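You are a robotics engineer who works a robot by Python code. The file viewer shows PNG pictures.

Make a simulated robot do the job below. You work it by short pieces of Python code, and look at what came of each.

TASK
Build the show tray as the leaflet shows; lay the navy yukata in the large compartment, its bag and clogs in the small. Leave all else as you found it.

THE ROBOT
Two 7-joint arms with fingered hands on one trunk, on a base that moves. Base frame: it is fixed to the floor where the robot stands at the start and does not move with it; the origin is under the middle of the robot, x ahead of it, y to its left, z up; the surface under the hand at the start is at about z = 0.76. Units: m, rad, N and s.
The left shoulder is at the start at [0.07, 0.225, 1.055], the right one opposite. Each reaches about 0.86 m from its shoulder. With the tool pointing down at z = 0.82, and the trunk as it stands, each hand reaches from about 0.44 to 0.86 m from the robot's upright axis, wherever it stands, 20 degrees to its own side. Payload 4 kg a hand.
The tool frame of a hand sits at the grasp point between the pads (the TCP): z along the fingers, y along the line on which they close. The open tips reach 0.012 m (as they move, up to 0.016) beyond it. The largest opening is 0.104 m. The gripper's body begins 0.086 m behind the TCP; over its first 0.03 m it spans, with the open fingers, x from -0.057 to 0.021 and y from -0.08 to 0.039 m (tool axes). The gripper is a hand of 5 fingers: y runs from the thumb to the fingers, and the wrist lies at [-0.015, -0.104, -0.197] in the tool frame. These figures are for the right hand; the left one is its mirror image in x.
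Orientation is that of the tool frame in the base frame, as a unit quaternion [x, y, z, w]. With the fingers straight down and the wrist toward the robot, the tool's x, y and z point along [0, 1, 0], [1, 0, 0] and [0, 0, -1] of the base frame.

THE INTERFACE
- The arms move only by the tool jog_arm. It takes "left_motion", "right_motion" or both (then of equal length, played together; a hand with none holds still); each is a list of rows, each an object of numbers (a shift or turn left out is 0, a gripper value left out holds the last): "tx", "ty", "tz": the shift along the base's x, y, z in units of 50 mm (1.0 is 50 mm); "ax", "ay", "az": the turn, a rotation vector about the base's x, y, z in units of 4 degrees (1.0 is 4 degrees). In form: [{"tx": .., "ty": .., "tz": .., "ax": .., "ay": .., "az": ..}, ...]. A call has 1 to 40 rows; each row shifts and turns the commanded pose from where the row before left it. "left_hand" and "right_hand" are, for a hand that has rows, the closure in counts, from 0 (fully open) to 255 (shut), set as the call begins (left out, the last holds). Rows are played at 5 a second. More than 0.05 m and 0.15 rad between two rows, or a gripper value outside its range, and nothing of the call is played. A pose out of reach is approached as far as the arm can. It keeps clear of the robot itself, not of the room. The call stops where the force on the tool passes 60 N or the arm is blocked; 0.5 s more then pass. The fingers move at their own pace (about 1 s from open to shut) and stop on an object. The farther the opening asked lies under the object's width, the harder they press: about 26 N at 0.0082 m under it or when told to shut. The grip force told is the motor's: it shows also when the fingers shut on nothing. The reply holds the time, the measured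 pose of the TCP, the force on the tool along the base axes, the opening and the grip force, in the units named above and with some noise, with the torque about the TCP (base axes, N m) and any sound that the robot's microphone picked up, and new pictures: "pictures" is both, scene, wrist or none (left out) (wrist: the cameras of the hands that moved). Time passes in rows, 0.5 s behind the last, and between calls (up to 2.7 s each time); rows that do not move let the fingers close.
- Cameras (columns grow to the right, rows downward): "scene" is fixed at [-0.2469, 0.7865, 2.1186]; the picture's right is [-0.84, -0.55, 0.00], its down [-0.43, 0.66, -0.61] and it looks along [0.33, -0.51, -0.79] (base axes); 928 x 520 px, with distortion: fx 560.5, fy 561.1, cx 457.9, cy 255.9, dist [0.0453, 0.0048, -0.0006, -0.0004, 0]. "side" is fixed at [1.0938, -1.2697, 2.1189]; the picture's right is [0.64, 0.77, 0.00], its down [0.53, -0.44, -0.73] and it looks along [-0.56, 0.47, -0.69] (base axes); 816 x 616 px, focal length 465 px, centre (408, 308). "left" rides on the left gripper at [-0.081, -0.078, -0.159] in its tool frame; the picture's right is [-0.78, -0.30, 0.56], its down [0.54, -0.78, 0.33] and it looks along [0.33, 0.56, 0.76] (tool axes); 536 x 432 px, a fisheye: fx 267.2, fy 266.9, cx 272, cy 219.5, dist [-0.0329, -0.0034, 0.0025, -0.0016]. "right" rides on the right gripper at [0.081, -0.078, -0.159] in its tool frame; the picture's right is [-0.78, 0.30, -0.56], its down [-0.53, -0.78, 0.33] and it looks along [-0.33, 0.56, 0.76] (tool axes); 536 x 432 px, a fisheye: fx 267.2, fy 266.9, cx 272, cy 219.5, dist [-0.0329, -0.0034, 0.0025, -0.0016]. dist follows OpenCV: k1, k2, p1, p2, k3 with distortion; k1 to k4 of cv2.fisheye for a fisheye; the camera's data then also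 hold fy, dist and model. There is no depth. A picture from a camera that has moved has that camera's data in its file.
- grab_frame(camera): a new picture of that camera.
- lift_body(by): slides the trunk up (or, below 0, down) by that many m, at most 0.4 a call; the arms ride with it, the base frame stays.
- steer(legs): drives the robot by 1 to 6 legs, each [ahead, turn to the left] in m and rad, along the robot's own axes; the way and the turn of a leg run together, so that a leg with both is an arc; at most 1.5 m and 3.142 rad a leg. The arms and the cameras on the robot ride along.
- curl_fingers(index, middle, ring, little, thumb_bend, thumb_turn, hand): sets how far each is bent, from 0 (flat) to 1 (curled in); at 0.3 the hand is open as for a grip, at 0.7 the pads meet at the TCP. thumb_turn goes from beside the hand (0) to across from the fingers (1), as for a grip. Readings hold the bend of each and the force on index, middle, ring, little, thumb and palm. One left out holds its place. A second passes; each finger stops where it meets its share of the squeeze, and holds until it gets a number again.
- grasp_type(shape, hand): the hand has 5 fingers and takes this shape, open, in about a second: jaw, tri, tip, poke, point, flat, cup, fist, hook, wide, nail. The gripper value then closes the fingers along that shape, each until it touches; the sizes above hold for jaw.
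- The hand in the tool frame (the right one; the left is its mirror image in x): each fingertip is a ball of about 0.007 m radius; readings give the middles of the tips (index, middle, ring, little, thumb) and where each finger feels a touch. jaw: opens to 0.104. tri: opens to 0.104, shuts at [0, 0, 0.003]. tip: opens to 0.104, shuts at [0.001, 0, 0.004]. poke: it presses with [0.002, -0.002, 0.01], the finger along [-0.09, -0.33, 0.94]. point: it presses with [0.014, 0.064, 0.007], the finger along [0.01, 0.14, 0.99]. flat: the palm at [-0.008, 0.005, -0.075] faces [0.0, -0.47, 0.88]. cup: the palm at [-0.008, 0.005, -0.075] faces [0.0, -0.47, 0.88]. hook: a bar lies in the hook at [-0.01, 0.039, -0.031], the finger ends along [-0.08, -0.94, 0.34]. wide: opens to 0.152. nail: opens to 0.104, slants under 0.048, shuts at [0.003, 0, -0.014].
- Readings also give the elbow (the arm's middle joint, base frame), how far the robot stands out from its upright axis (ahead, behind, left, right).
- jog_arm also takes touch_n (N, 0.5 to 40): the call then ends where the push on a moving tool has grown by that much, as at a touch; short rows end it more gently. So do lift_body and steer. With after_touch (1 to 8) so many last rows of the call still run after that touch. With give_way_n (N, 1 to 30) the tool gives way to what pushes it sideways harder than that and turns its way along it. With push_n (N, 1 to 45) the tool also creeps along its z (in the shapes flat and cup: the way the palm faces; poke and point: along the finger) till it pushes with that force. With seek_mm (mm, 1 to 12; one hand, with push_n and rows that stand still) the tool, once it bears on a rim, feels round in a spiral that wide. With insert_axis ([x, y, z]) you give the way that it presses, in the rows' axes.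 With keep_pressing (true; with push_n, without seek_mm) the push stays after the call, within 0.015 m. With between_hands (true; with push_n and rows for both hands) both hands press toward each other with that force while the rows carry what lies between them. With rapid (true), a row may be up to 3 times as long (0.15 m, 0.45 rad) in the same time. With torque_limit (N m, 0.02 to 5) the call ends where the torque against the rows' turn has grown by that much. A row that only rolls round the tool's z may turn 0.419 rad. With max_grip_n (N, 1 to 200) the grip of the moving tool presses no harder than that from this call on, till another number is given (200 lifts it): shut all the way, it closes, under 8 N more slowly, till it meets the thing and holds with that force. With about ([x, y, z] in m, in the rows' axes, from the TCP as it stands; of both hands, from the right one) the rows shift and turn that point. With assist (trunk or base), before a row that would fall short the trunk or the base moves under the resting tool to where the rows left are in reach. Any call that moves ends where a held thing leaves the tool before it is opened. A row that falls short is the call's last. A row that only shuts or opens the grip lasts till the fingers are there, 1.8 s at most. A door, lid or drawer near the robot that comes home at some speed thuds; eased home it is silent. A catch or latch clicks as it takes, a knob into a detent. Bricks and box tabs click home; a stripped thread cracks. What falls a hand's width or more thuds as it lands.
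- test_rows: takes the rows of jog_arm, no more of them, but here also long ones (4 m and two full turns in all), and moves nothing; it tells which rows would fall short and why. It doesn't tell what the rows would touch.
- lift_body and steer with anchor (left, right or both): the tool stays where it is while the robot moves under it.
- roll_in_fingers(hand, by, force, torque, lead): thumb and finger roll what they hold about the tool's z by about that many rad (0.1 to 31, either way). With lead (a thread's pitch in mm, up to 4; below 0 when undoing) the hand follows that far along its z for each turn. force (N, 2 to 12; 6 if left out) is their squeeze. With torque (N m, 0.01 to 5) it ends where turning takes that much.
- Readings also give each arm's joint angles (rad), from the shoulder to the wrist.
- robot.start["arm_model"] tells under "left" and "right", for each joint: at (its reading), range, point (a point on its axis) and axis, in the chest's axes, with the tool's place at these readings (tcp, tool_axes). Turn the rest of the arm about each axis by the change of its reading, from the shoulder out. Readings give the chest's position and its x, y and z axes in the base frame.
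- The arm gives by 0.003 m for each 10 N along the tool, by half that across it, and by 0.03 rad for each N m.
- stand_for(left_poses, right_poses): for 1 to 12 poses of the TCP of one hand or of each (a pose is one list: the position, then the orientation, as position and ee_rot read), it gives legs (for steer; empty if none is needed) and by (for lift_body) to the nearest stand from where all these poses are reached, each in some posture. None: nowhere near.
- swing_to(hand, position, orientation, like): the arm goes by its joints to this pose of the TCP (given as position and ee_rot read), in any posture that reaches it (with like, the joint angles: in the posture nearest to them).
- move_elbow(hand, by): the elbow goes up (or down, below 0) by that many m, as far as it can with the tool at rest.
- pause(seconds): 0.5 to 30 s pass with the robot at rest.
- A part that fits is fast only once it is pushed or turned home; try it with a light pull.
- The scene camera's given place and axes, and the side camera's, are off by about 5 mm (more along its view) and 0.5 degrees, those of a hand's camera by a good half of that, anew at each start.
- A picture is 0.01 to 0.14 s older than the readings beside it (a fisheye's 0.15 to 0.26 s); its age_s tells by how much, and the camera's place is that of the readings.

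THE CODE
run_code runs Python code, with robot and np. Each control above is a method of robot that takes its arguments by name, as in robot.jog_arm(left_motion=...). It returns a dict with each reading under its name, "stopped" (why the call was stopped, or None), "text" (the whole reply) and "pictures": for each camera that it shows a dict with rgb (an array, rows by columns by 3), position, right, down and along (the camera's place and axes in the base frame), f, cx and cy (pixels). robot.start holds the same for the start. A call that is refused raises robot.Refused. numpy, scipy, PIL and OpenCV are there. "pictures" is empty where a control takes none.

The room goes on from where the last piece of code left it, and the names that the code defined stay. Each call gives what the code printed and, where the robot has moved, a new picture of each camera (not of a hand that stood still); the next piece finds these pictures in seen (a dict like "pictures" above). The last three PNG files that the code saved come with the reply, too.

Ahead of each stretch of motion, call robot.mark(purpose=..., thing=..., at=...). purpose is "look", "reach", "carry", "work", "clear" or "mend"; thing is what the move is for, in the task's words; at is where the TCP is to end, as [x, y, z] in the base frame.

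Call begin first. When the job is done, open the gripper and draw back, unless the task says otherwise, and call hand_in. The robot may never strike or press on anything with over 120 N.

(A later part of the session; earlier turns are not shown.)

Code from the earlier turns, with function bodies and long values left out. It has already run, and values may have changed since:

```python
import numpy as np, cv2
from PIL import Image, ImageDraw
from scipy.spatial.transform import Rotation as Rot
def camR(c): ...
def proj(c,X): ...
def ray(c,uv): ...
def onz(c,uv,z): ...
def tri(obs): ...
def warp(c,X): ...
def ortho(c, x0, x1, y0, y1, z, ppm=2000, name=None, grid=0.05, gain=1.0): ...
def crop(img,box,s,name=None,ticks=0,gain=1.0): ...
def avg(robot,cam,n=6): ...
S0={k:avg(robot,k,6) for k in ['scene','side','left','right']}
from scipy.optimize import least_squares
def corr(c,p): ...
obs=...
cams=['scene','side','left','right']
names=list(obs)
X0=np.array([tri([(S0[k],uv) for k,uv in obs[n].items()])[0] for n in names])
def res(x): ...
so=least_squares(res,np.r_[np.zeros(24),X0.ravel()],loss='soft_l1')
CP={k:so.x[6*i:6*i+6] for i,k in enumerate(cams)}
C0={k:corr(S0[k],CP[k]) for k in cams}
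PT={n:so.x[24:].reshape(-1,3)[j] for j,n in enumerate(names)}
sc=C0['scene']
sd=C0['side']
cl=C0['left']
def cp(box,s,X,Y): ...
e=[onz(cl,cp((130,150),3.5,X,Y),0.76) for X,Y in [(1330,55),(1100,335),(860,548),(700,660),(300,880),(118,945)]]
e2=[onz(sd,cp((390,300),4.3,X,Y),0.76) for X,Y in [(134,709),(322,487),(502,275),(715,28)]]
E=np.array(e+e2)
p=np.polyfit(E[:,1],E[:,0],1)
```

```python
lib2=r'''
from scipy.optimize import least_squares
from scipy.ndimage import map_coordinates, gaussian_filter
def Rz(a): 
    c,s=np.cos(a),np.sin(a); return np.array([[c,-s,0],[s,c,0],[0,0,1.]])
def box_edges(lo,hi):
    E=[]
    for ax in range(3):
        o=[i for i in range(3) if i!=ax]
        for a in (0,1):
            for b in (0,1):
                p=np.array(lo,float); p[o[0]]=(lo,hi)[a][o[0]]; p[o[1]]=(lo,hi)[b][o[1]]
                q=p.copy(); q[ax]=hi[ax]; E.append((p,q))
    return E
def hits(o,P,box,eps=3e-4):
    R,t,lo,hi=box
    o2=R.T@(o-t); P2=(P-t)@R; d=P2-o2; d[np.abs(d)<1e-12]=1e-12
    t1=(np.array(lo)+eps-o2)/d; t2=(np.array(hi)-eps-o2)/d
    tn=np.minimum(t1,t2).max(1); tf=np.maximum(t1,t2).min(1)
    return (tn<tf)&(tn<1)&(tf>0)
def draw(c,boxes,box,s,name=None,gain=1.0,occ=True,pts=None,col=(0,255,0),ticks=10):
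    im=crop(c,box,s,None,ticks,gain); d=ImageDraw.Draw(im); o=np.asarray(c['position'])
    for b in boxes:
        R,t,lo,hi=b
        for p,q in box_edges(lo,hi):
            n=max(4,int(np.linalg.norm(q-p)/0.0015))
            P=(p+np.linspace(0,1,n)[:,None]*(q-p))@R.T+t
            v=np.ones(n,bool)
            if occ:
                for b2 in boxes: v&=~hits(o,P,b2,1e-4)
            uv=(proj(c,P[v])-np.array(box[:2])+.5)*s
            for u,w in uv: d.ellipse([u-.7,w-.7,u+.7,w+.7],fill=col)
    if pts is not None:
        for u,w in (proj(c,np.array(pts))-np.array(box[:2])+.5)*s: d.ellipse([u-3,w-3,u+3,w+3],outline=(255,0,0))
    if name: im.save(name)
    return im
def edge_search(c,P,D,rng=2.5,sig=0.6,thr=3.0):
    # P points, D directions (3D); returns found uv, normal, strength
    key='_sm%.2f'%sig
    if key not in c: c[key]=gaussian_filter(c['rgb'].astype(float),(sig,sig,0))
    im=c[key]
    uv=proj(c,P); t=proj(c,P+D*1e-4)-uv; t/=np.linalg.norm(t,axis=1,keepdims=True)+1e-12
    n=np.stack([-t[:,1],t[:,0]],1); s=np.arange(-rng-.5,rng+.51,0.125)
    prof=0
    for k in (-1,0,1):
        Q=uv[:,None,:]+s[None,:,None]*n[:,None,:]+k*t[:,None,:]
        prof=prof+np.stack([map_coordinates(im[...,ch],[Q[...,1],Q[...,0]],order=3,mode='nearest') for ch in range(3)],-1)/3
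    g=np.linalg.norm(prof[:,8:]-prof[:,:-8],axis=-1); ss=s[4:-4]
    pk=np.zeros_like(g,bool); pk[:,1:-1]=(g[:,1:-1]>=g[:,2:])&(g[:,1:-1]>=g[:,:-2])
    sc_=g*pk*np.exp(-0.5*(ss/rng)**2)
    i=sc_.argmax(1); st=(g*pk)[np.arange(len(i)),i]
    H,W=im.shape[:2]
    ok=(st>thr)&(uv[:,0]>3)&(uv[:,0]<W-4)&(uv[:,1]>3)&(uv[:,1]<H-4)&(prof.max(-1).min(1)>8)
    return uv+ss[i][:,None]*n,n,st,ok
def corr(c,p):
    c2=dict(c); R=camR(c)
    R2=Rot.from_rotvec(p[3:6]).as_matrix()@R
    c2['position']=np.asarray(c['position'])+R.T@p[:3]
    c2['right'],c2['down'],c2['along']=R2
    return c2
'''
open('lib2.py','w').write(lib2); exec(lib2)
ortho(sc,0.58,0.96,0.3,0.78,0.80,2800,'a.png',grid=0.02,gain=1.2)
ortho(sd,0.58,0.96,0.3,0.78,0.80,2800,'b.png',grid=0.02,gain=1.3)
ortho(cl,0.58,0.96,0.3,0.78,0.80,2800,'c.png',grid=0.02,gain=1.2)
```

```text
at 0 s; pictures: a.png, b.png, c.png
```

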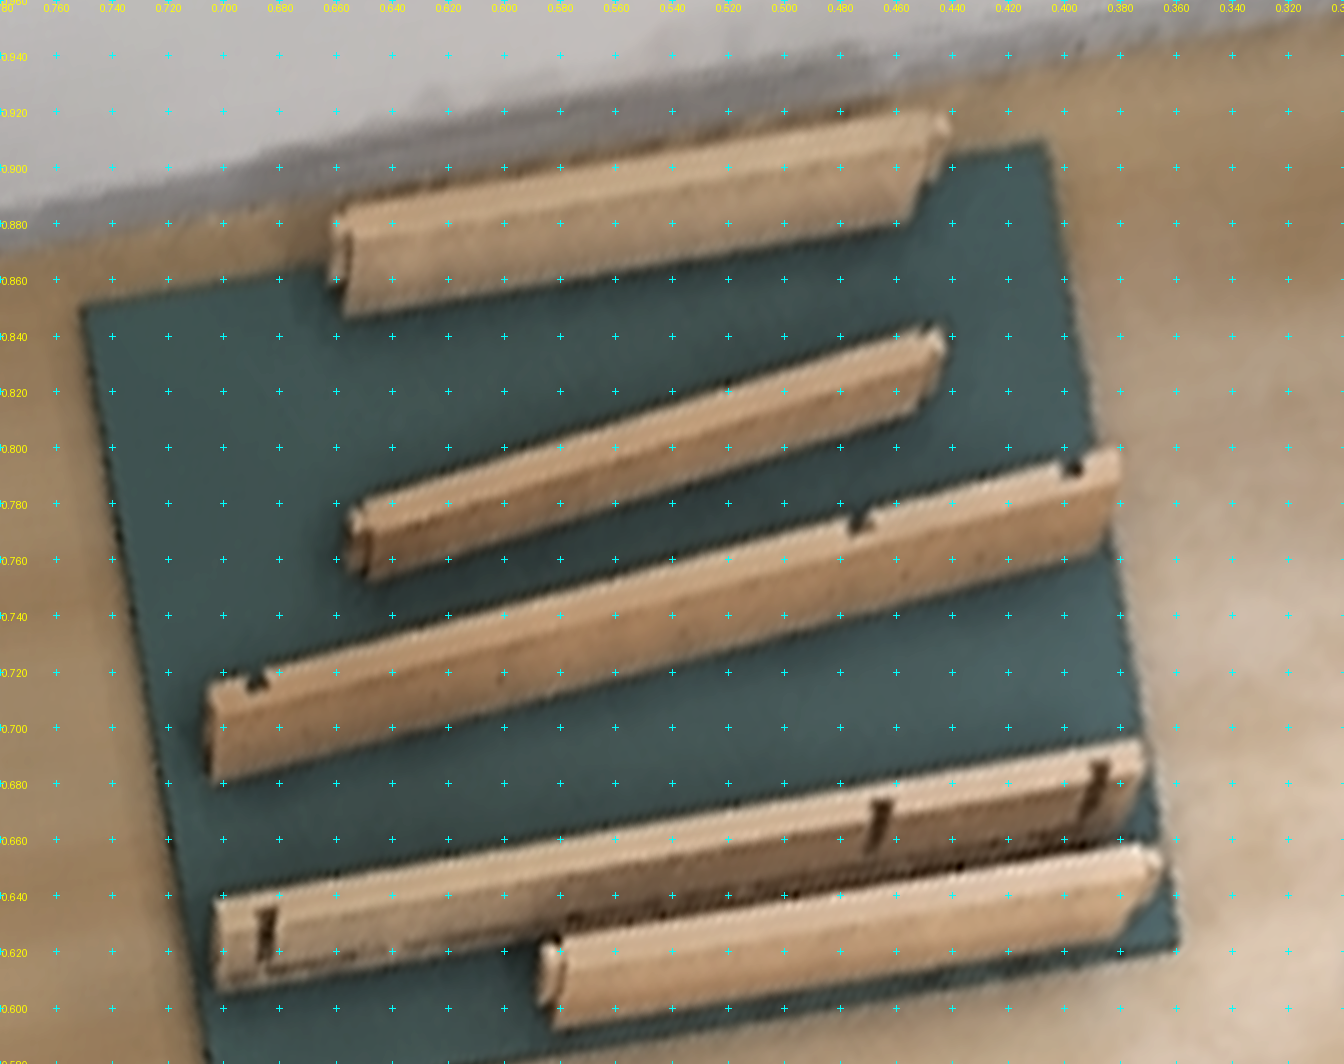

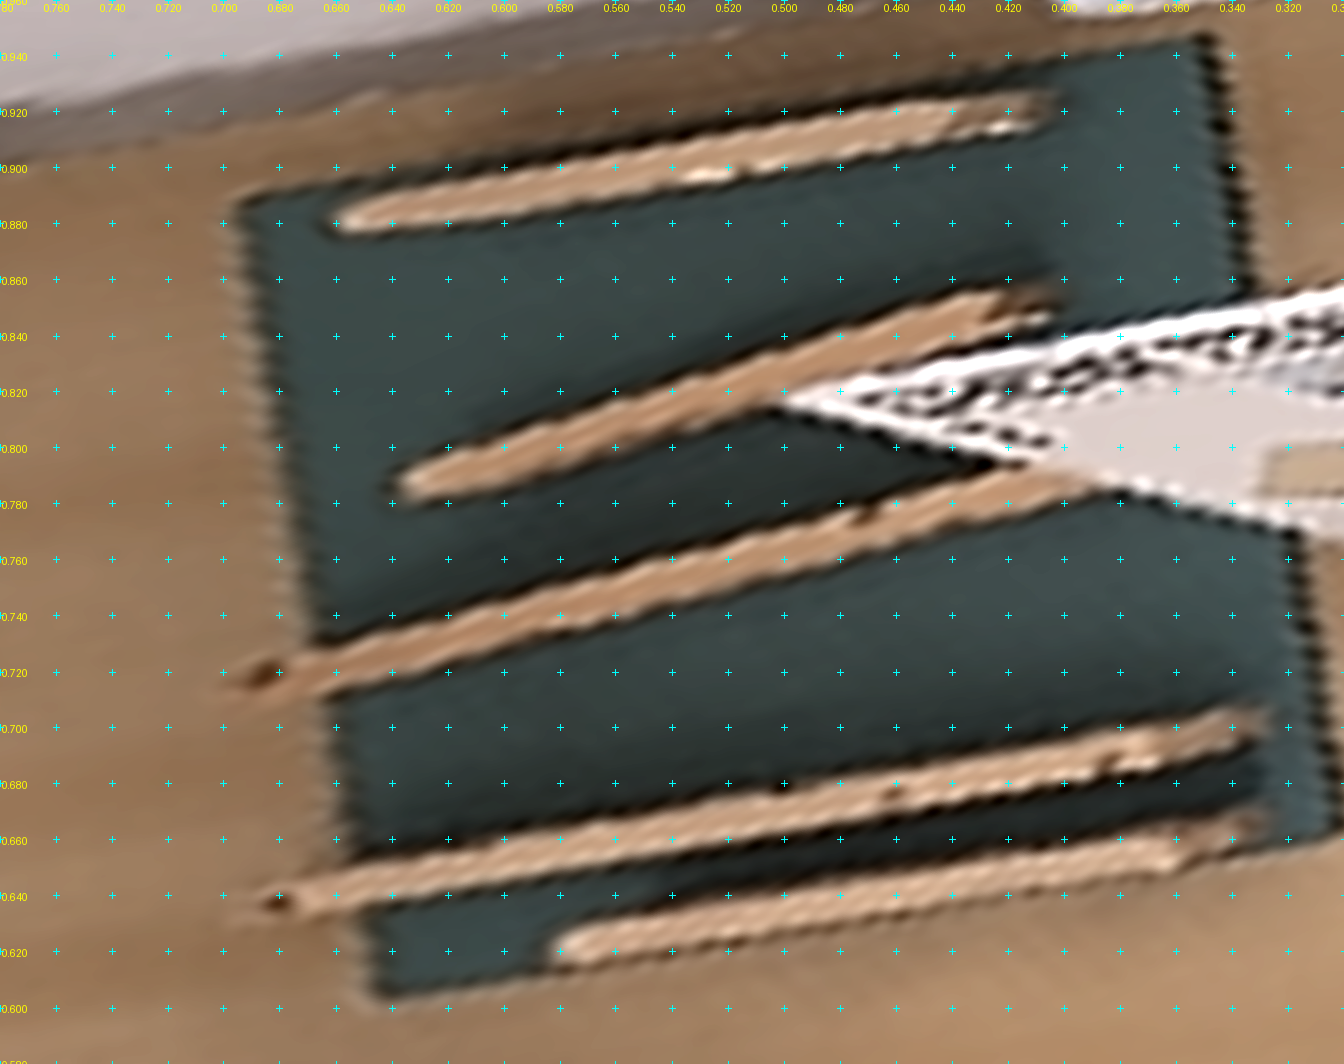

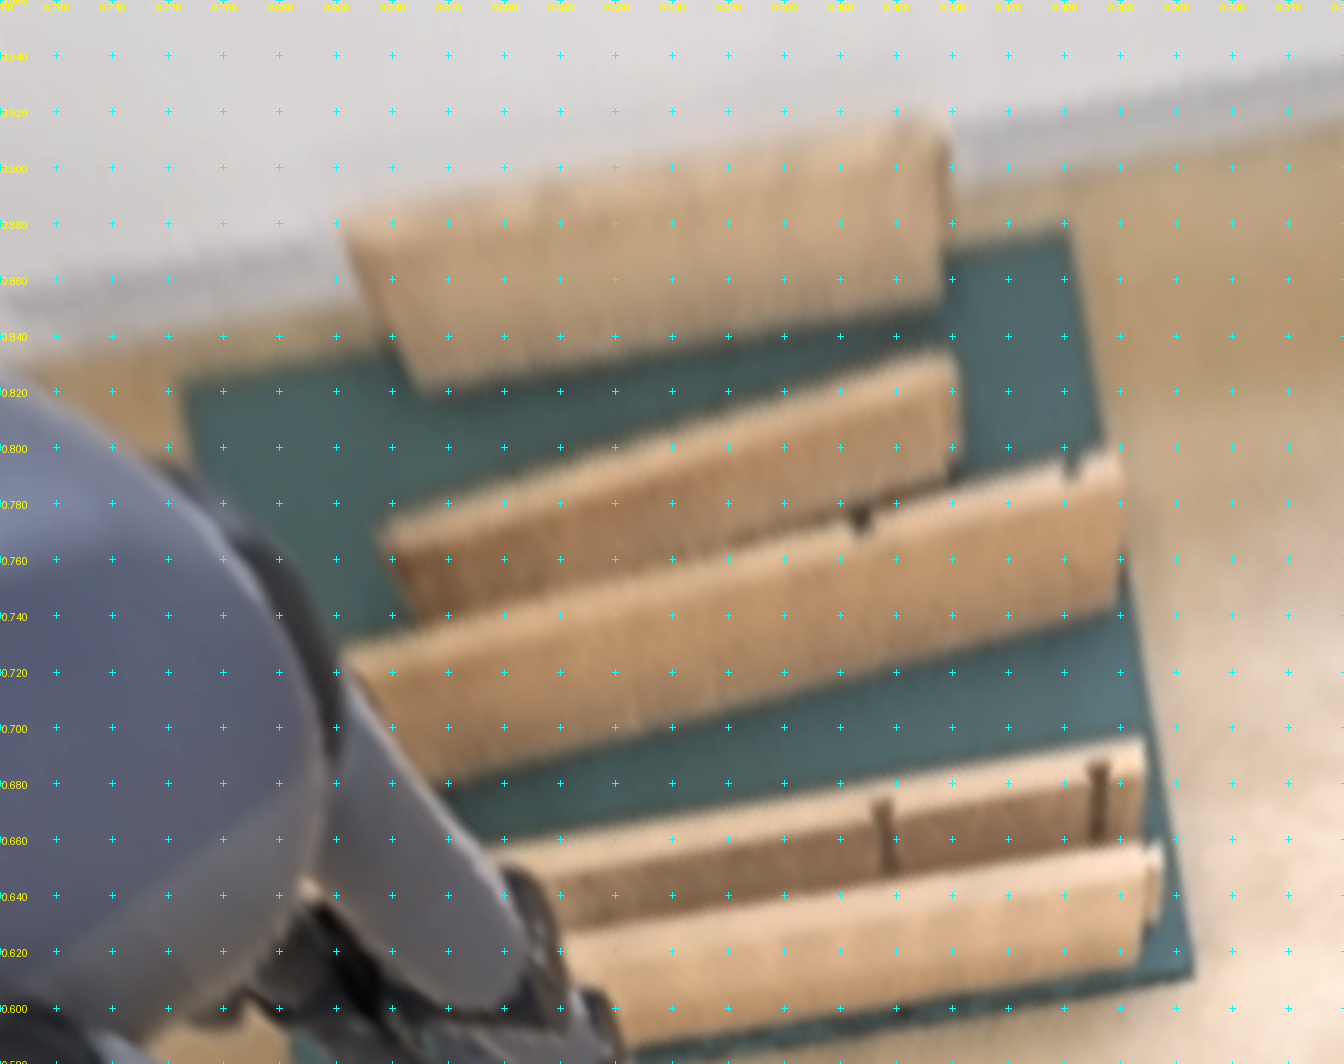

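```python
# part frame: x across (thickness), y along the length, z up; origin at bottom centre
init=dict(E1=(0.6373,0.476,9.0),L1=(0.662,0.5375,9.6),L2=(0.7535,0.542,14.4),D=(0.809,0.546,16.8),E2=(0.8975,0.551,9.3))
def mk(x):
    g=dict(zip(['zm','th','H','Ll','Le','Hd','zb','bx','by','ba','bw','bl','mx','my','ma'],x[:15]))
    B={}
    for i,n in enumerate(init):
        px,py,a=x[15+3*i:18+3*i]; L=g['Ll'] if n[0]=='L' else g['Le']; H=g['Hd'] if n=='D' else g['H']
        B[n]=(Rz(a),np.array([px,py,g['zm']]),(-g['th']/2,-L/2,0),(g['th']/2,L/2,H))
    B['base']=(Rz(g['ba']),np.array([g['bx'],g['by'],g['zb']]),(-g['bw']/2,-g['bl']/2,-0.004),(g['bw']/2,g['bl']/2,0))
    B['mat']=(Rz(g['ma']),np.array([g['mx'],g['my'],g['zm']]),(-0.15,-0.18,-0.002),(0.15,0.18,0))
    return g,B
x=np.r_[0.7615,0.012,0.039,0.335,0.208,0.03,0.768,0.5781,0.108,np.radians(11.9),0.2186,0.2888,0.7653,0.5485,np.radians(9.7),np.array([[a,b,np.radians(c)] for a,b,c in init.values()]).ravel()]
cpv=np.concatenate([CP[k] for k in cams])
def maskfn(k,uv):
    u,v=uv.T
    if k=='left': return ~((u<278)&(v>168)&(v>168+(u-215)*0.25))&~((u>490)&(v<122))&~((u>490)&(v<95))
    if k=='scene': return ~((u>333)&(u<357)&(v>302))&~((u>380)&(v>256)&(v<282))
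    if k=='side': return ~((v>313)&(u>650)&(u<699)&(v>313+(697-u)*0.42))&~((u<612)&(v<340))
    if k=='right': return ~((u>80)&(u<150)&(v>345))&(np.hypot(u-272,v-219.5)>0)&(u+v*0.72>100)
for it,rng in enumerate([2,1.5,1.2,1.0]):
    g,B=mk(x); M=[]
    for ci,k in enumerate(cams):
        c=corr(S0[k],cpv[6*ci:6*ci+6]); o=c['position']
        for n,b in B.items():
            R,t,lo,hi=b
            for ei,(p,q) in enumerate(box_edges(lo,hi)):
                if n in('base','mat') and not(p[2]==0 and q[2]==0): continue
                L=np.linalg.norm(q-p)
                if n[0] in 'ED' and L<0.1: continue
                s=np.linspace(0.08,0.92,int(L/0.01)) if L>0.1 else np.array([.35,.65])
                P=(p+s[:,None]*(q-p))@R.T+t; D=np.tile(R@(q-p)/L,(len(s),1))
                v=np.ones(len(s),bool)
                for b2 in B.values(): v&=~hits(o,P,b2,1e-4)
                if not v.any(): continue
                uv,nn,st,ok=edge_search(c,P,D,rng); ok&=v&maskfn(k,uv)
                if ok.any(): M.append((ci,n,ei,s[ok],uv[ok],nn[ok],np.minimum(st[ok]/25,1)))
    def res2(z):
        g,B=mk(z[:len(x)]); cv=z[len(x):]; C=[corr(S0[k],cv[6*i:6*i+6]) for i,k in enumerate(cams)]; r=[]
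        EE={n:box_edges(b[2],b[3]) for n,b in B.items()}
        for ci,n,ei,s,uv,nn,w in M:
            R,t,lo,hi=B[n]; p,q=EE[n][ei]
            r.append(((proj(C[ci],(p+s[:,None]*(q-p))@R.T+t)-uv)*nn).sum(1)*w/0.4)
        for i in range(4):
            s=1 if i<2 else .6; r.append(cv[6*i:6*i+3]/(0.004*s)*2); r.append(cv[6*i+3:6*i+6]/(0.006*s)*2)
        r.append((z[:len(x)]-x)/np.where(np.abs(x)>0,0.003,1))
        for n in ['LTL','LTR','LBL','SFL','Yl','Yr','Yhr','Ypatch']:
            r.append(np.ravel(tri([(C[cams.index(k)],uv) for k,uv in obs[n].items()])[1])*0)
        return np.concatenate(r)
    so=least_squares(res2,np.r_[x,cpv],loss='soft_l1',x_scale=0.001,max_nfev=12)
    x=so.x[:len(x)]; cpv=so.x[len(x):]
g,B=mk(x); print({k:round(v,4) for k,v in g.items()}); print(cpv.reshape(4,6))
for n,b in B.items(): print(n,b[1],np.degrees(np.arctan2(b[0][1,0],b[0][0,0])))
CP={k:cpv[6*i:6*i+6] for i,k in enumerate(cams)}; C0={k:corr(S0[k],CP[k]) for k in cams}
draw(C0['scene'],list(B.values()),(90,270,290,430),7,'a.png',gain=1.2)
draw(C0['left'],list(B.values()),(180,60,370,260),7,'b.png')
draw(C0['right'],list(B.values()),(0,0,140,160),9,'c.png')
```

```text
{'zm': np.float64(0.77), 'th': np.float64(0.0123), 'H': np.float64(0.0336), 'Ll': np.float64(0.3309), 'Le': np.float64(0.2081), 'Hd': np.float64(0.023), 'zb': np.float64(0.776), 'bx': np.float64(0.575), 'by': np.float64(0.1099), 'ba': np.float64(0.2091), 'bw': np.float64(0.2168), 'bl': np.float64(0.2866), 'mx': np.float64(0.7612), 'my': np.float64(0.546), 'ma': np.float64(0.1666)}
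[[-0.0055 -0.001   0.0059 -0.002  -0.0017  0.0022]
 [ 0.0105 -0.0021  0.0097 -0.0079 -0.001  -0.0085]
 [ 0.0003 -0.0023  0.0018 -0.0004 -0.001   0.0007]
 [ 0.0003  0.0024 -0.0081  0.0029  0.0003  0.0009]]
E1 [0.6366 0.4763 0.77  ] 9.195189301360111
L1 [0.6617 0.5349 0.77  ] 9.779588531655833
L2 [0.7517 0.5406 0.77  ] 14.611513300345077
D [0.8135 0.5465 0.77  ] 17.318505464599717
E2 [0.8965 0.5508 0.77  ] 9.628737347857866
base [0.575  0.1099 0.776 ] 11.979663139510405
mat [0.7612 0.546  0.77  ] 9.546883721334682
at 0 s; pictures: a.png, b.png, c.png
```

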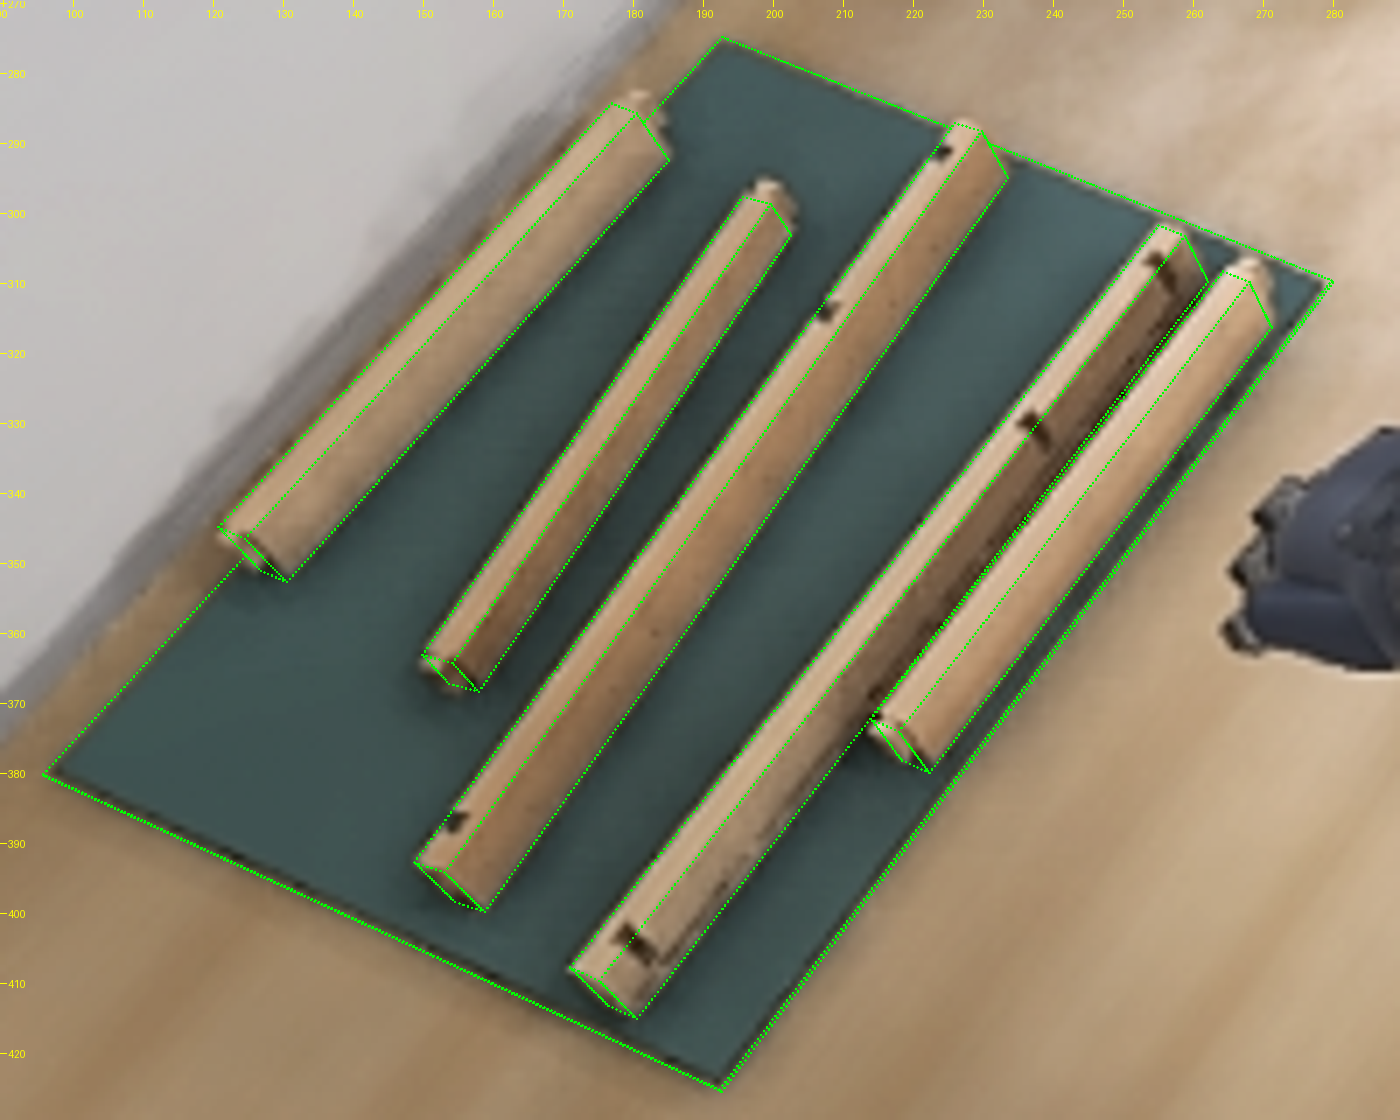

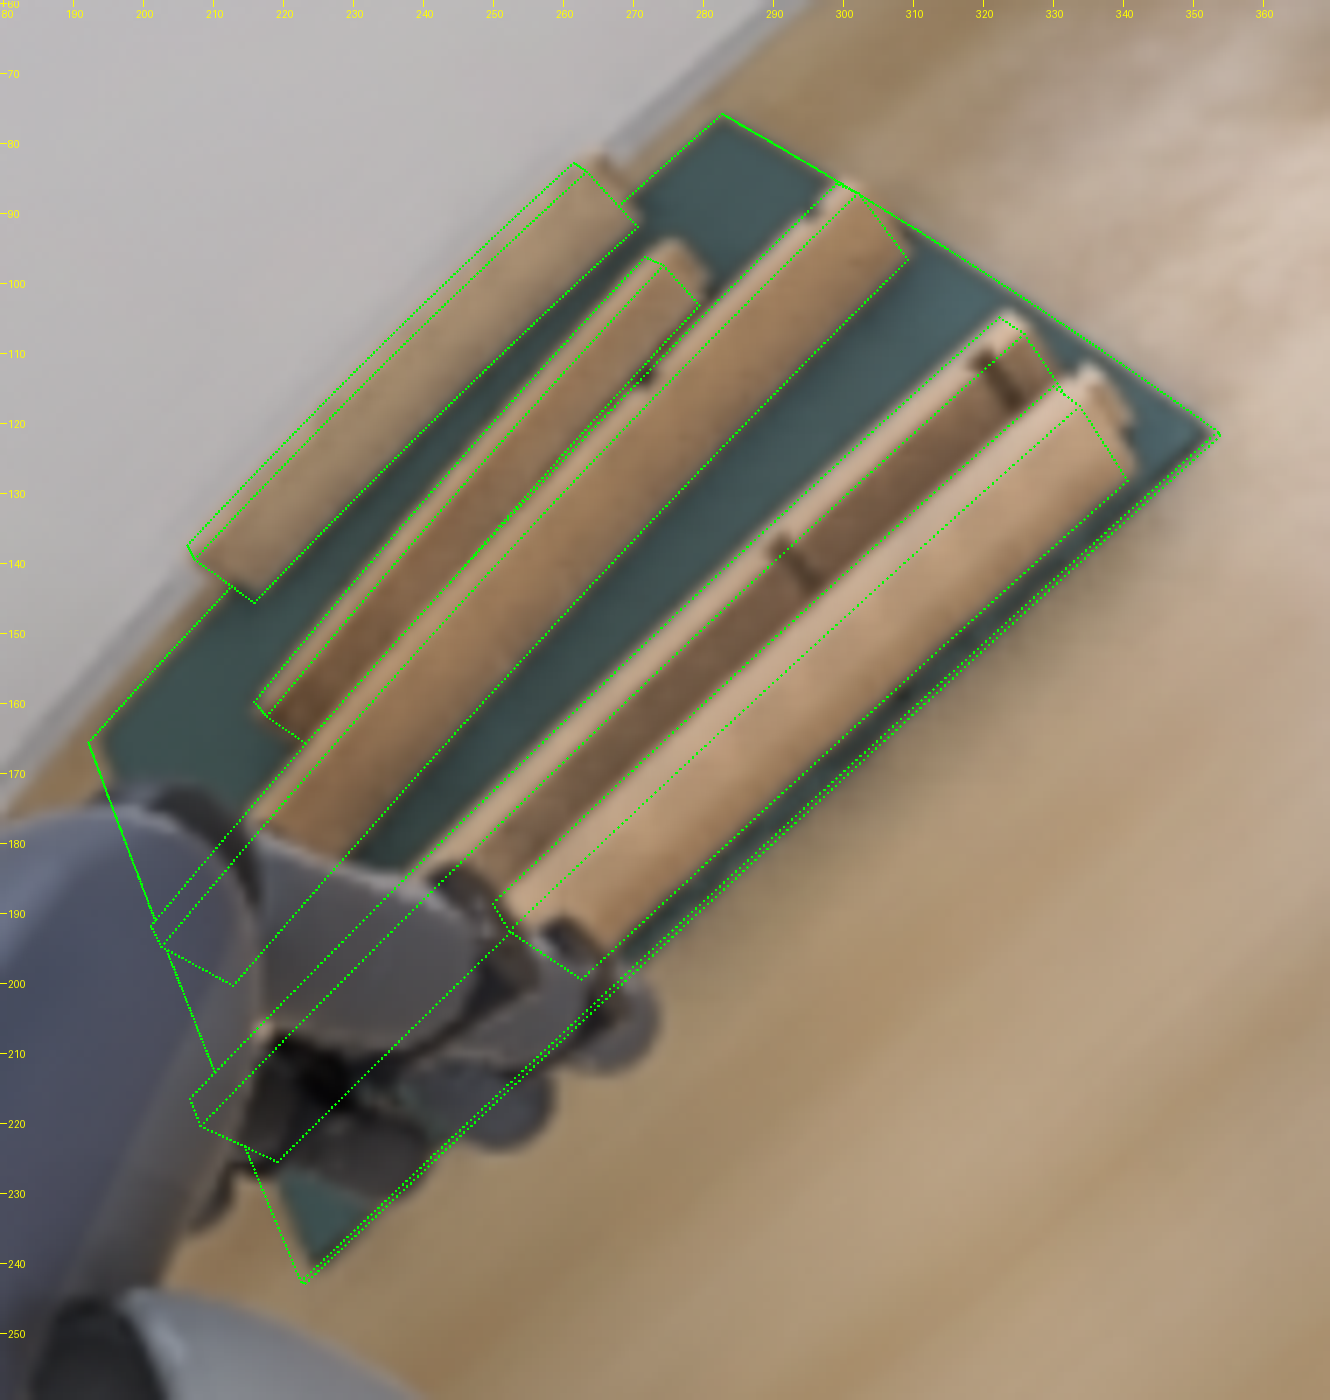

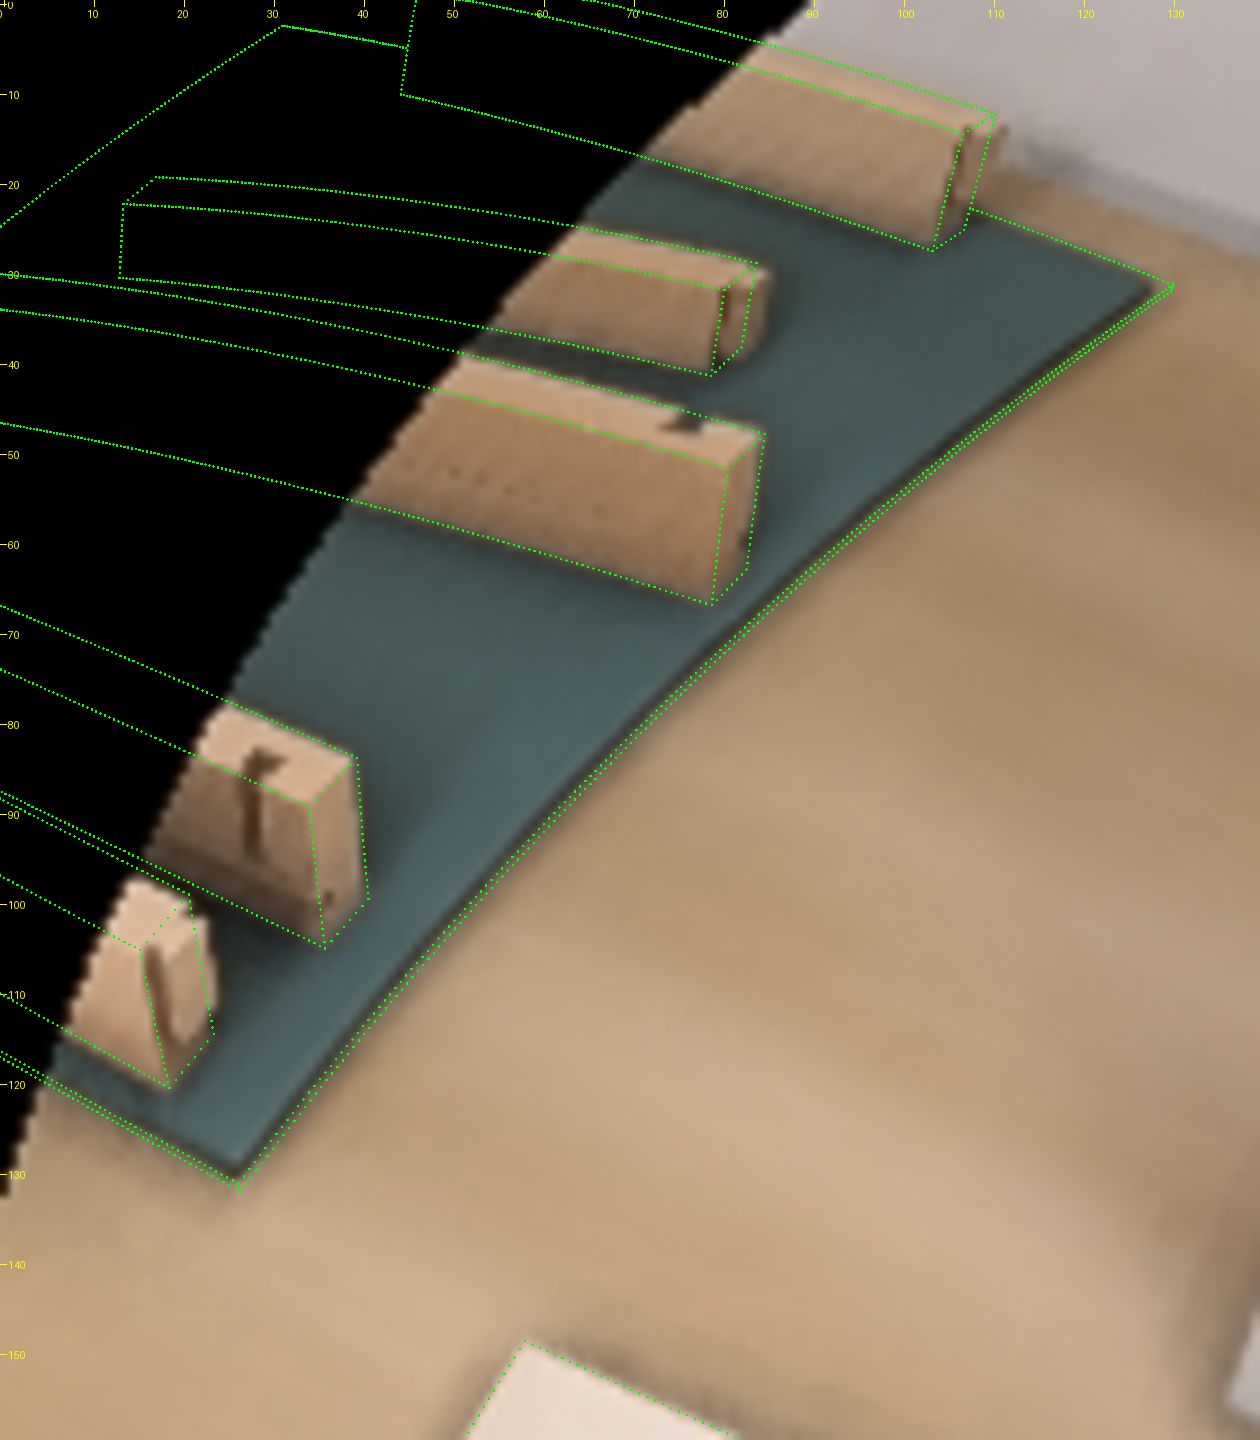

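```python
CP=dict(scene=np.array([0.0003,-0.0022,0.0004,0,0.0007,0.0037]),side=np.array([0.0021,-0.0005,-0.0017,-0.0014,-0.0016,-0.0017]),left=np.array([-0.0005,-0.0005,0.0032,0.0032,-0.0019,0.0002]),right=np.array([-0.0002,0.0046,-0.0016,0.0017,-0.0001,-0.0028]))
C0={k:corr(S0[k],CP[k]) for k in cams}; sc=C0['scene']; sd=C0['side']
lib3=r'''
AM=robot.start['arm_model']
TA=np.radians(10.25)
def W(u,v,z=None):
    p=Rz(TA)@np.array([u,v,0 if z is None else z]); return p if z is not None else p[:2]
def U(p): return Rz(-TA)@np.r_[p[0],p[1],p[2] if len(p)>2 else 0]
R0=np.array([[0,1,0],[1,0,0],[0,0,-1.]]).T
def Rtool(yaw,pitch=0,roll=0):
    # yaw (deg) about world z; pitch>0: fingers point forward (away from the wrist side); roll about the tool's y line
    return Rz(np.radians(yaw))@Rot.from_euler('y',-pitch,degrees=True).as_matrix()@Rot.from_euler('x',roll,degrees=True).as_matrix()@R0
def fk(h,q,full=False):
    m=AM[h]; R=np.eye(3); t=np.zeros(3); A=[];Pp=[]
    for i in range(7):
        a=np.array(m['axis'][i]); a/=np.linalg.norm(a); p=np.array(m['point'][i])
        A.append(R@a); Pp.append(R@p+t)
        Ri=Rot.from_rotvec(a*(q[i]-m['at'][i])).as_matrix()
        t=R@(p-Ri@p)+t; R=R@Ri
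    P=R@np.array(m['tcp'])+t; Rt=R@np.array(m['tool_axes']).T
    return (P,Rt,np.array(A),np.array(Pp)) if full else (P,Rt)
def ik(h,P,R,q0,n=60,mar=0.05):
    q=np.array(q0,float); rg=np.array(AM[h]['range']); lo=rg[:,0]+mar; hi=rg[:,1]-mar
    for i in range(n):
        p,r,A,Pp=fk(h,q,True); e=np.r_[P-p,0.2*Rot.from_matrix(R@r.T).as_rotvec()]
        if np.linalg.norm(e)<3e-4: break
        J=np.r_[np.cross(A,p-Pp).T,0.2*A.T]
        dq=J.T@np.linalg.solve(J@J.T+1e-4*np.eye(6),e)
        act=((q>=hi-1e-6)&(dq>0))|((q<=lo+1e-6)&(dq<0))
        if act.any():
            J[:,act]=0; dq=J.T@np.linalg.solve(J@J.T+1e-4*np.eye(6),e)
        dq*=min(1,0.3/np.abs(dq).max()); q=np.clip(q+dq,lo,hi)
    return q,np.linalg.norm(e)
def tochest(P,R,st):
    x,y,hd,z=st; Rc=Rz(hd); return Rc.T@(P-np.array([x,y,z])),Rc.T@R
def pose(P,R): return list(map(float,P))+list(map(float,Rot.from_matrix(R).as_quat()))
'''
open('lib3.py','w').write(lib3); exec(lib3)
T=10.25
PL=dict(L1g=(W(.745,.43,.785),Rtool(9.7)),L1p=(W(.705,0,.785),Rtool(12)),L2g=(W(.836,.39,.785),Rtool(14.5)),L2p=(W(.47,0,.785),Rtool(12)),
 E1g=(W(.712,.34,.785),Rtool(9.2)),E2g=(W(.98,.37,.785),Rtool(9.5)),Dg=(W(.898,.38,.78),Rtool(17)),
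 El=(W(.585,.155,.785),Rtool(-78)),Er=(W(.595,-.145,.785),Rtool(-78)),El2=(W(.585,.155,.785),Rtool(102)),Er2=(W(.595,-.145,.785),Rtool(102)))
for n,(P,R) in PL.items():
    r=robot.stand_for(left_poses=[pose(P,R)]); print(n,r if r is None else {k:r[k] for k in r if k!='text' and k!='pictures'})
r=robot.stand_for(left_poses=[pose(*PL[n]) for n in ['L1g','L1p','L2g','L2p','E1g','E2g','Dg','El','Er']]); print(r)
r=robot.stand_for(left_poses=[pose(*PL[n]) for n in ['L1g','L1p','L2g','L2p','E1g','El','Er']]); print(r)
r=robot.stand_for(right_poses=[pose(W(.943,-.443,.768),Rtool(10))]); print(r)
```

```text
L1g {'stopped': None, 'legs': [[0.0, 0.785], [0.1061, 0.0], [0.0, -0.785]], 'by': 0.0}
L1p {'stopped': None, 'legs': [[0.075, 0.0]], 'by': 0.0}
L2g {'stopped': None, 'legs': [[0.0, 0.464], [0.1677, 0.0], [0.0, -0.464]], 'by': 0.0}
L2p {'stopped': None, 'legs': [], 'by': 0.0}
E1g {'stopped': None, 'legs': [[0.0, -1.571], [-0.075, 0.0], [0.0, 1.571]], 'by': 0.0}
E2g {'stopped': None, 'legs': [[0.0, 0.588], [0.2704, 0.0], [0.0, -0.85]], 'by': 0.0}
Dg {'stopped': None, 'legs': [[0.0, 0.321], [0.2372, 0.0], [0.0, -0.321]], 'by': 0.0}
El {'stopped': None, 'legs': [], 'by': 0.0}
Er {'stopped': None, 'legs': [[0.0, -0.262]], 'by': 0.0}
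El2 {'stopped': None, 'legs': [], 'by': 0.0}
Er2 {'stopped': None, 'legs': [[0.0, -0.464], [0.1677, 0.0], [0.0, 0.464]], 'by': 0.0}
{'stopped': None, 'text': 'legs: [[0.0, 0.983], [0.2704, 0.0], [0.0, -1.244]]\nby: 0.0', 'legs': [[0.0, 0.983], [0.2704, 0.0], [0.0, -1.244]], 'by': 0.0, 'pictures': {}}
{'stopped': None, 'text': 'legs: [[0.0, 0.464], [0.1677, 0.0], [0.0, -0.464]]\nby: 0.0', 'legs': [[0.0, 0.464], [0.1677, 0.0], [0.0, -0.464]], 'by': 0.0, 'pictures': {}}
{'stopped': None, 'text': 'legs: [[0.0, -0.644], [0.375, 0.0], [0.0, 0.906]]\nby: 0.0', 'legs': [[0.0, -0.644], [0.375, 0.0], [0.0, 0.906]], 'by': 0.0, 'pictures': {}}
at 0 s; pictures: scene, side
```

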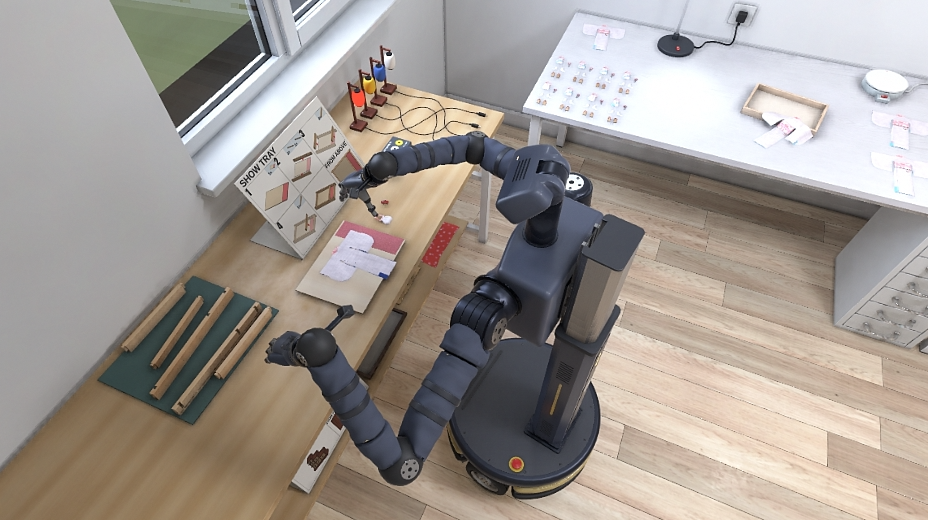

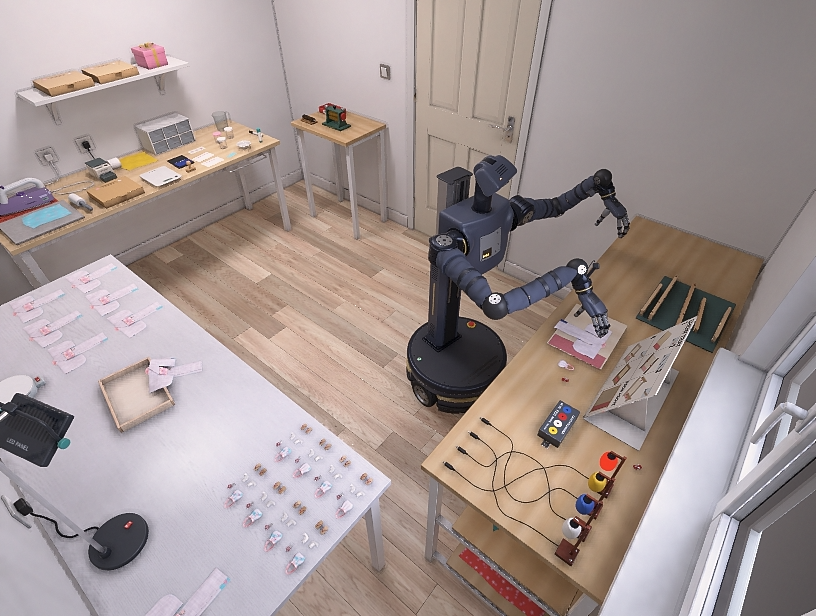

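```python
r=robot.grab_frame(camera='left'); print(r.keys()); print(r['text'])
ps=np.array([robot.grab_frame(camera='left')['pictures']['left']['position'] for i in range(8)]); print(ps.std(0),ps.mean(0))
ST=robot.start
def cur(h,r=None):
    r=r or ST
    return np.array(r[h+'_position']),Rot.from_quat(r[h+'_ee_rot']).as_matrix()
def rowof(dp,dr):
    dp=np.asarray(dp)/0.05; dr=np.degrees(dr)/4
    return dict(tx=float(dp[0]),ty=float(dp[1]),tz=float(dp[2]),ax=float(dr[0]),ay=float(dr[1]),az=float(dr[2]))
def longrows(P0,R0_,wps):
    rows=[]
    for P,R in wps:
        rows.append(rowof(P-P0,Rot.from_matrix(R@R0_.T).as_rotvec())); P0,R0_=P,R
    return rows
def shifted(P,R,st):
    x,y,hd=st; Rc=Rz(hd); return Rc.T@(P-np.array([x,y,0])),Rc.T@R
up=np.array([0,0,0.07])
for st in [(0.12,0,0),(0.22,0,0),(0.15,0.225,np.radians(-15)),(0.17,0.14,np.radians(-8))]:
    print('stand',st)
    for a,b in [('L1g','L1p'),('L2g','L2p'),('E1g','Er'),('E2g','El'),('Dg','Er')]:
        wp=[]
        for n in (a,b):
            P,R=shifted(*PL[n],st); wp+=[(P+up,R),(P,R),(P+up,R)]
        r=robot.test_rows(left_motion=longrows(*cur('left'),wp)); print(' ',a,b,r['text'].replace('\n',' | ')[:330])
```

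```text
dict_keys(['stopped', 'text', 'taken', 'pictures'])
taken
[0. 0. 0.] [0.2822 0.4105 1.1485]
stand (0.12, 0, 0)
  L1g L1p every row is in reach | left fingertips at the last pose, as now bent (base frame): [[0.631, 0.132, 0.852], [0.629, 0.149, 0.851], [0.626, 0.166, 0.855], [0.62, 0.18, 0.874], [0.516, 0.113, 0.853]]
  L2g L2p left hand would fall short: row 4, 5, 6 (row 4: joint 4 at its end (1 is at the shoulder); short by 0.11 m and 0.0 rad; the last pose is in reach with the trunk moved by -0.1 m; with assist the robot looks for a place from which the rows are in reach) | left fingertips at the last pose, as now bent (base frame): [[0.4, 0.09, 0.8
  E1g Er every row is in reach | left fingertips at the last pose, as now bent (base frame): [[0.497, -0.094, 0.852], [0.514, -0.092, 0.851], [0.531, -0.089, 0.855], [0.545, -0.083, 0.874], [0.479, 0.021, 0.853]]
  E2g El left hand would fall short: row 1, 2, 3, 4 (row 1: joint 1, 5 at its end (1 is at the shoulder); short by 0.072 m and 0.017 rad; another posture of the arm reaches the last pose; with assist the robot looks for a place from which the rows are in reach) | left fingertips at the last pose, as now bent (base frame): [[0.434, 0.199,
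  Dg Er every row is in reach | left fingertips at the last pose, as now bent (base frame): [[0.497, -0.094, 0.852], [0.514, -0.092, 0.851], [0.531, -0.089, 0.855], [0.545, -0.083, 0.874], [0.479, 0.021, 0.853]]
stand (0.22, 0, 0)
  L1g L1p every row is in reach | left fingertips at the last pose, as now bent (base frame): [[0.531, 0.132, 0.852], [0.529, 0.149, 0.851], [0.526, 0.166, 0.855], [0.52, 0.18, 0.874], [0.416, 0.113, 0.853]]
  L2g L2p left hand would fall short: row 4, 5, 6 (row 4: joint 4 at its end (1 is at the shoulder); short by 0.284 m and 0.017 rad; the last pose is in reach with the trunk moved by 0.25 m; with assist the robot looks for a place from which the rows are in reach) | left fingertips at the last pose, as now bent (base frame): [[0.3, 0.09, 
  E1g Er every row is in reach | left fingertips at the last pose, as now bent (base frame): [[0.397, -0.094, 0.852], [0.414, -0.092, 0.851], [0.431, -0.089, 0.855], [0.445, -0.083, 0.874], [0.379, 0.021, 0.853]]
  E2g El every row is in reach | left fingertips at the last pose, as now bent (base frame): [[0.334, 0.199, 0.852], [0.351, 0.201, 0.851], [0.368, 0.204, 0.855], [0.382, 0.21, 0.874], [0.315, 0.315, 0.853]]
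  Dg Er every row is in reach | left fingertips at the last pose, as now bent (base frame): [[0.397, -0.094, 0.852], [0.414, -0.092, 0.851], [0.431, -0.089, 0.855], [0.445, -0.083, 0.874], [0.379, 0.021, 0.853]]
stand (0.15, 0.225, np.float64(-0.2617993877991494))
  L1g L1p every row is in reach | left fingertips at the last pose, as now bent (base frame): [[0.605, 0.066, 0.852], [0.598, 0.082, 0.851], [0.591, 0.097, 0.855], [0.582, 0.109, 0.874], [0.498, 0.018, 0.853]]
  L2g L2p every row is in reach | left fingertips at the last pose, as now bent (base frame): [[0.392, -0.034, 0.852], [0.385, -0.019, 0.851], [0.379, -0.003, 0.855], [0.369, 0.009, 0.874], [0.285, -0.082, 0.853]]
  E1g Er left hand would fall short: row 4, 6 (row 4: the arm would meet the other arm; short by 0.05 m and 0.157 rad; the last pose is in reach with the trunk moved by 0.05 m; with assist the robot looks for a place from which the rows are in reach) | left fingertips at the last pose, as now bent (base frame): [[0.534, -0.188, 0.852], [
  E2g El every row is in reach | left fingertips at the last pose, as now bent (base frame): [[0.397, 0.079, 0.852], [0.413, 0.086, 0.851], [0.428, 0.093, 0.855], [0.44, 0.103, 0.874], [0.349, 0.186, 0.853]]
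  Dg Er left hand would fall short: row 4, 5, 6 (row 4: the arm would meet the other arm; short by 0.074 m and 0.192 rad; the last pose is in reach with the trunk moved by 0.05 m; with assist the robot looks for a place from which the rows are in reach) | left fingertips at the last pose, as now bent (base frame): [[0.534, -0.188, 0.852
stand (0.17, 0.14, np.float64(-0.13962634015954636))
  L1g L1p every row is in reach | left fingertips at the last pose, as now bent (base frame): [[0.577, 0.073, 0.852], [0.572, 0.089, 0.851], [0.567, 0.106, 0.855], [0.559, 0.119, 0.874], [0.465, 0.039, 0.853]]
  L2g L2p left hand would fall short: row 4, 5, 6 (row 4: joint 4 at its end (1 is at the shoulder); short by 0.265 m and 0.017 rad; another posture of the arm reaches the last pose; with assist the robot looks for a place from which the rows are in reach) | left fingertips at the last pose, as now bent (base frame): [[0.354, -0.001, 0.85
  E1g Er every row is in reach | left fingertips at the last pose, as now bent (base frame): [[0.475, -0.17, 0.852], [0.492, -0.165, 0.851], [0.508, -0.16, 0.855], [0.521, -0.152, 0.874], [0.441, -0.058, 0.853]]
  E2g El every row is in reach | left fingertips at the last pose, as now bent (base frame): [[0.372, 0.112, 0.852], [0.388, 0.117, 0.851], [0.405, 0.122, 0.855], [0.418, 0.13, 0.874], [0.338, 0.224, 0.853]]
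  Dg Er every row is in reach | left fingertips at the last pose, as now bent (base frame): [[0.475, -0.17, 0.852], [0.492, -0.165, 0.851], [0.508, -0.16, 0.855], [0.521, -0.152, 0.874], [0.441, -0.058, 0.853]]
at 0 s; pictures: scene, side
```

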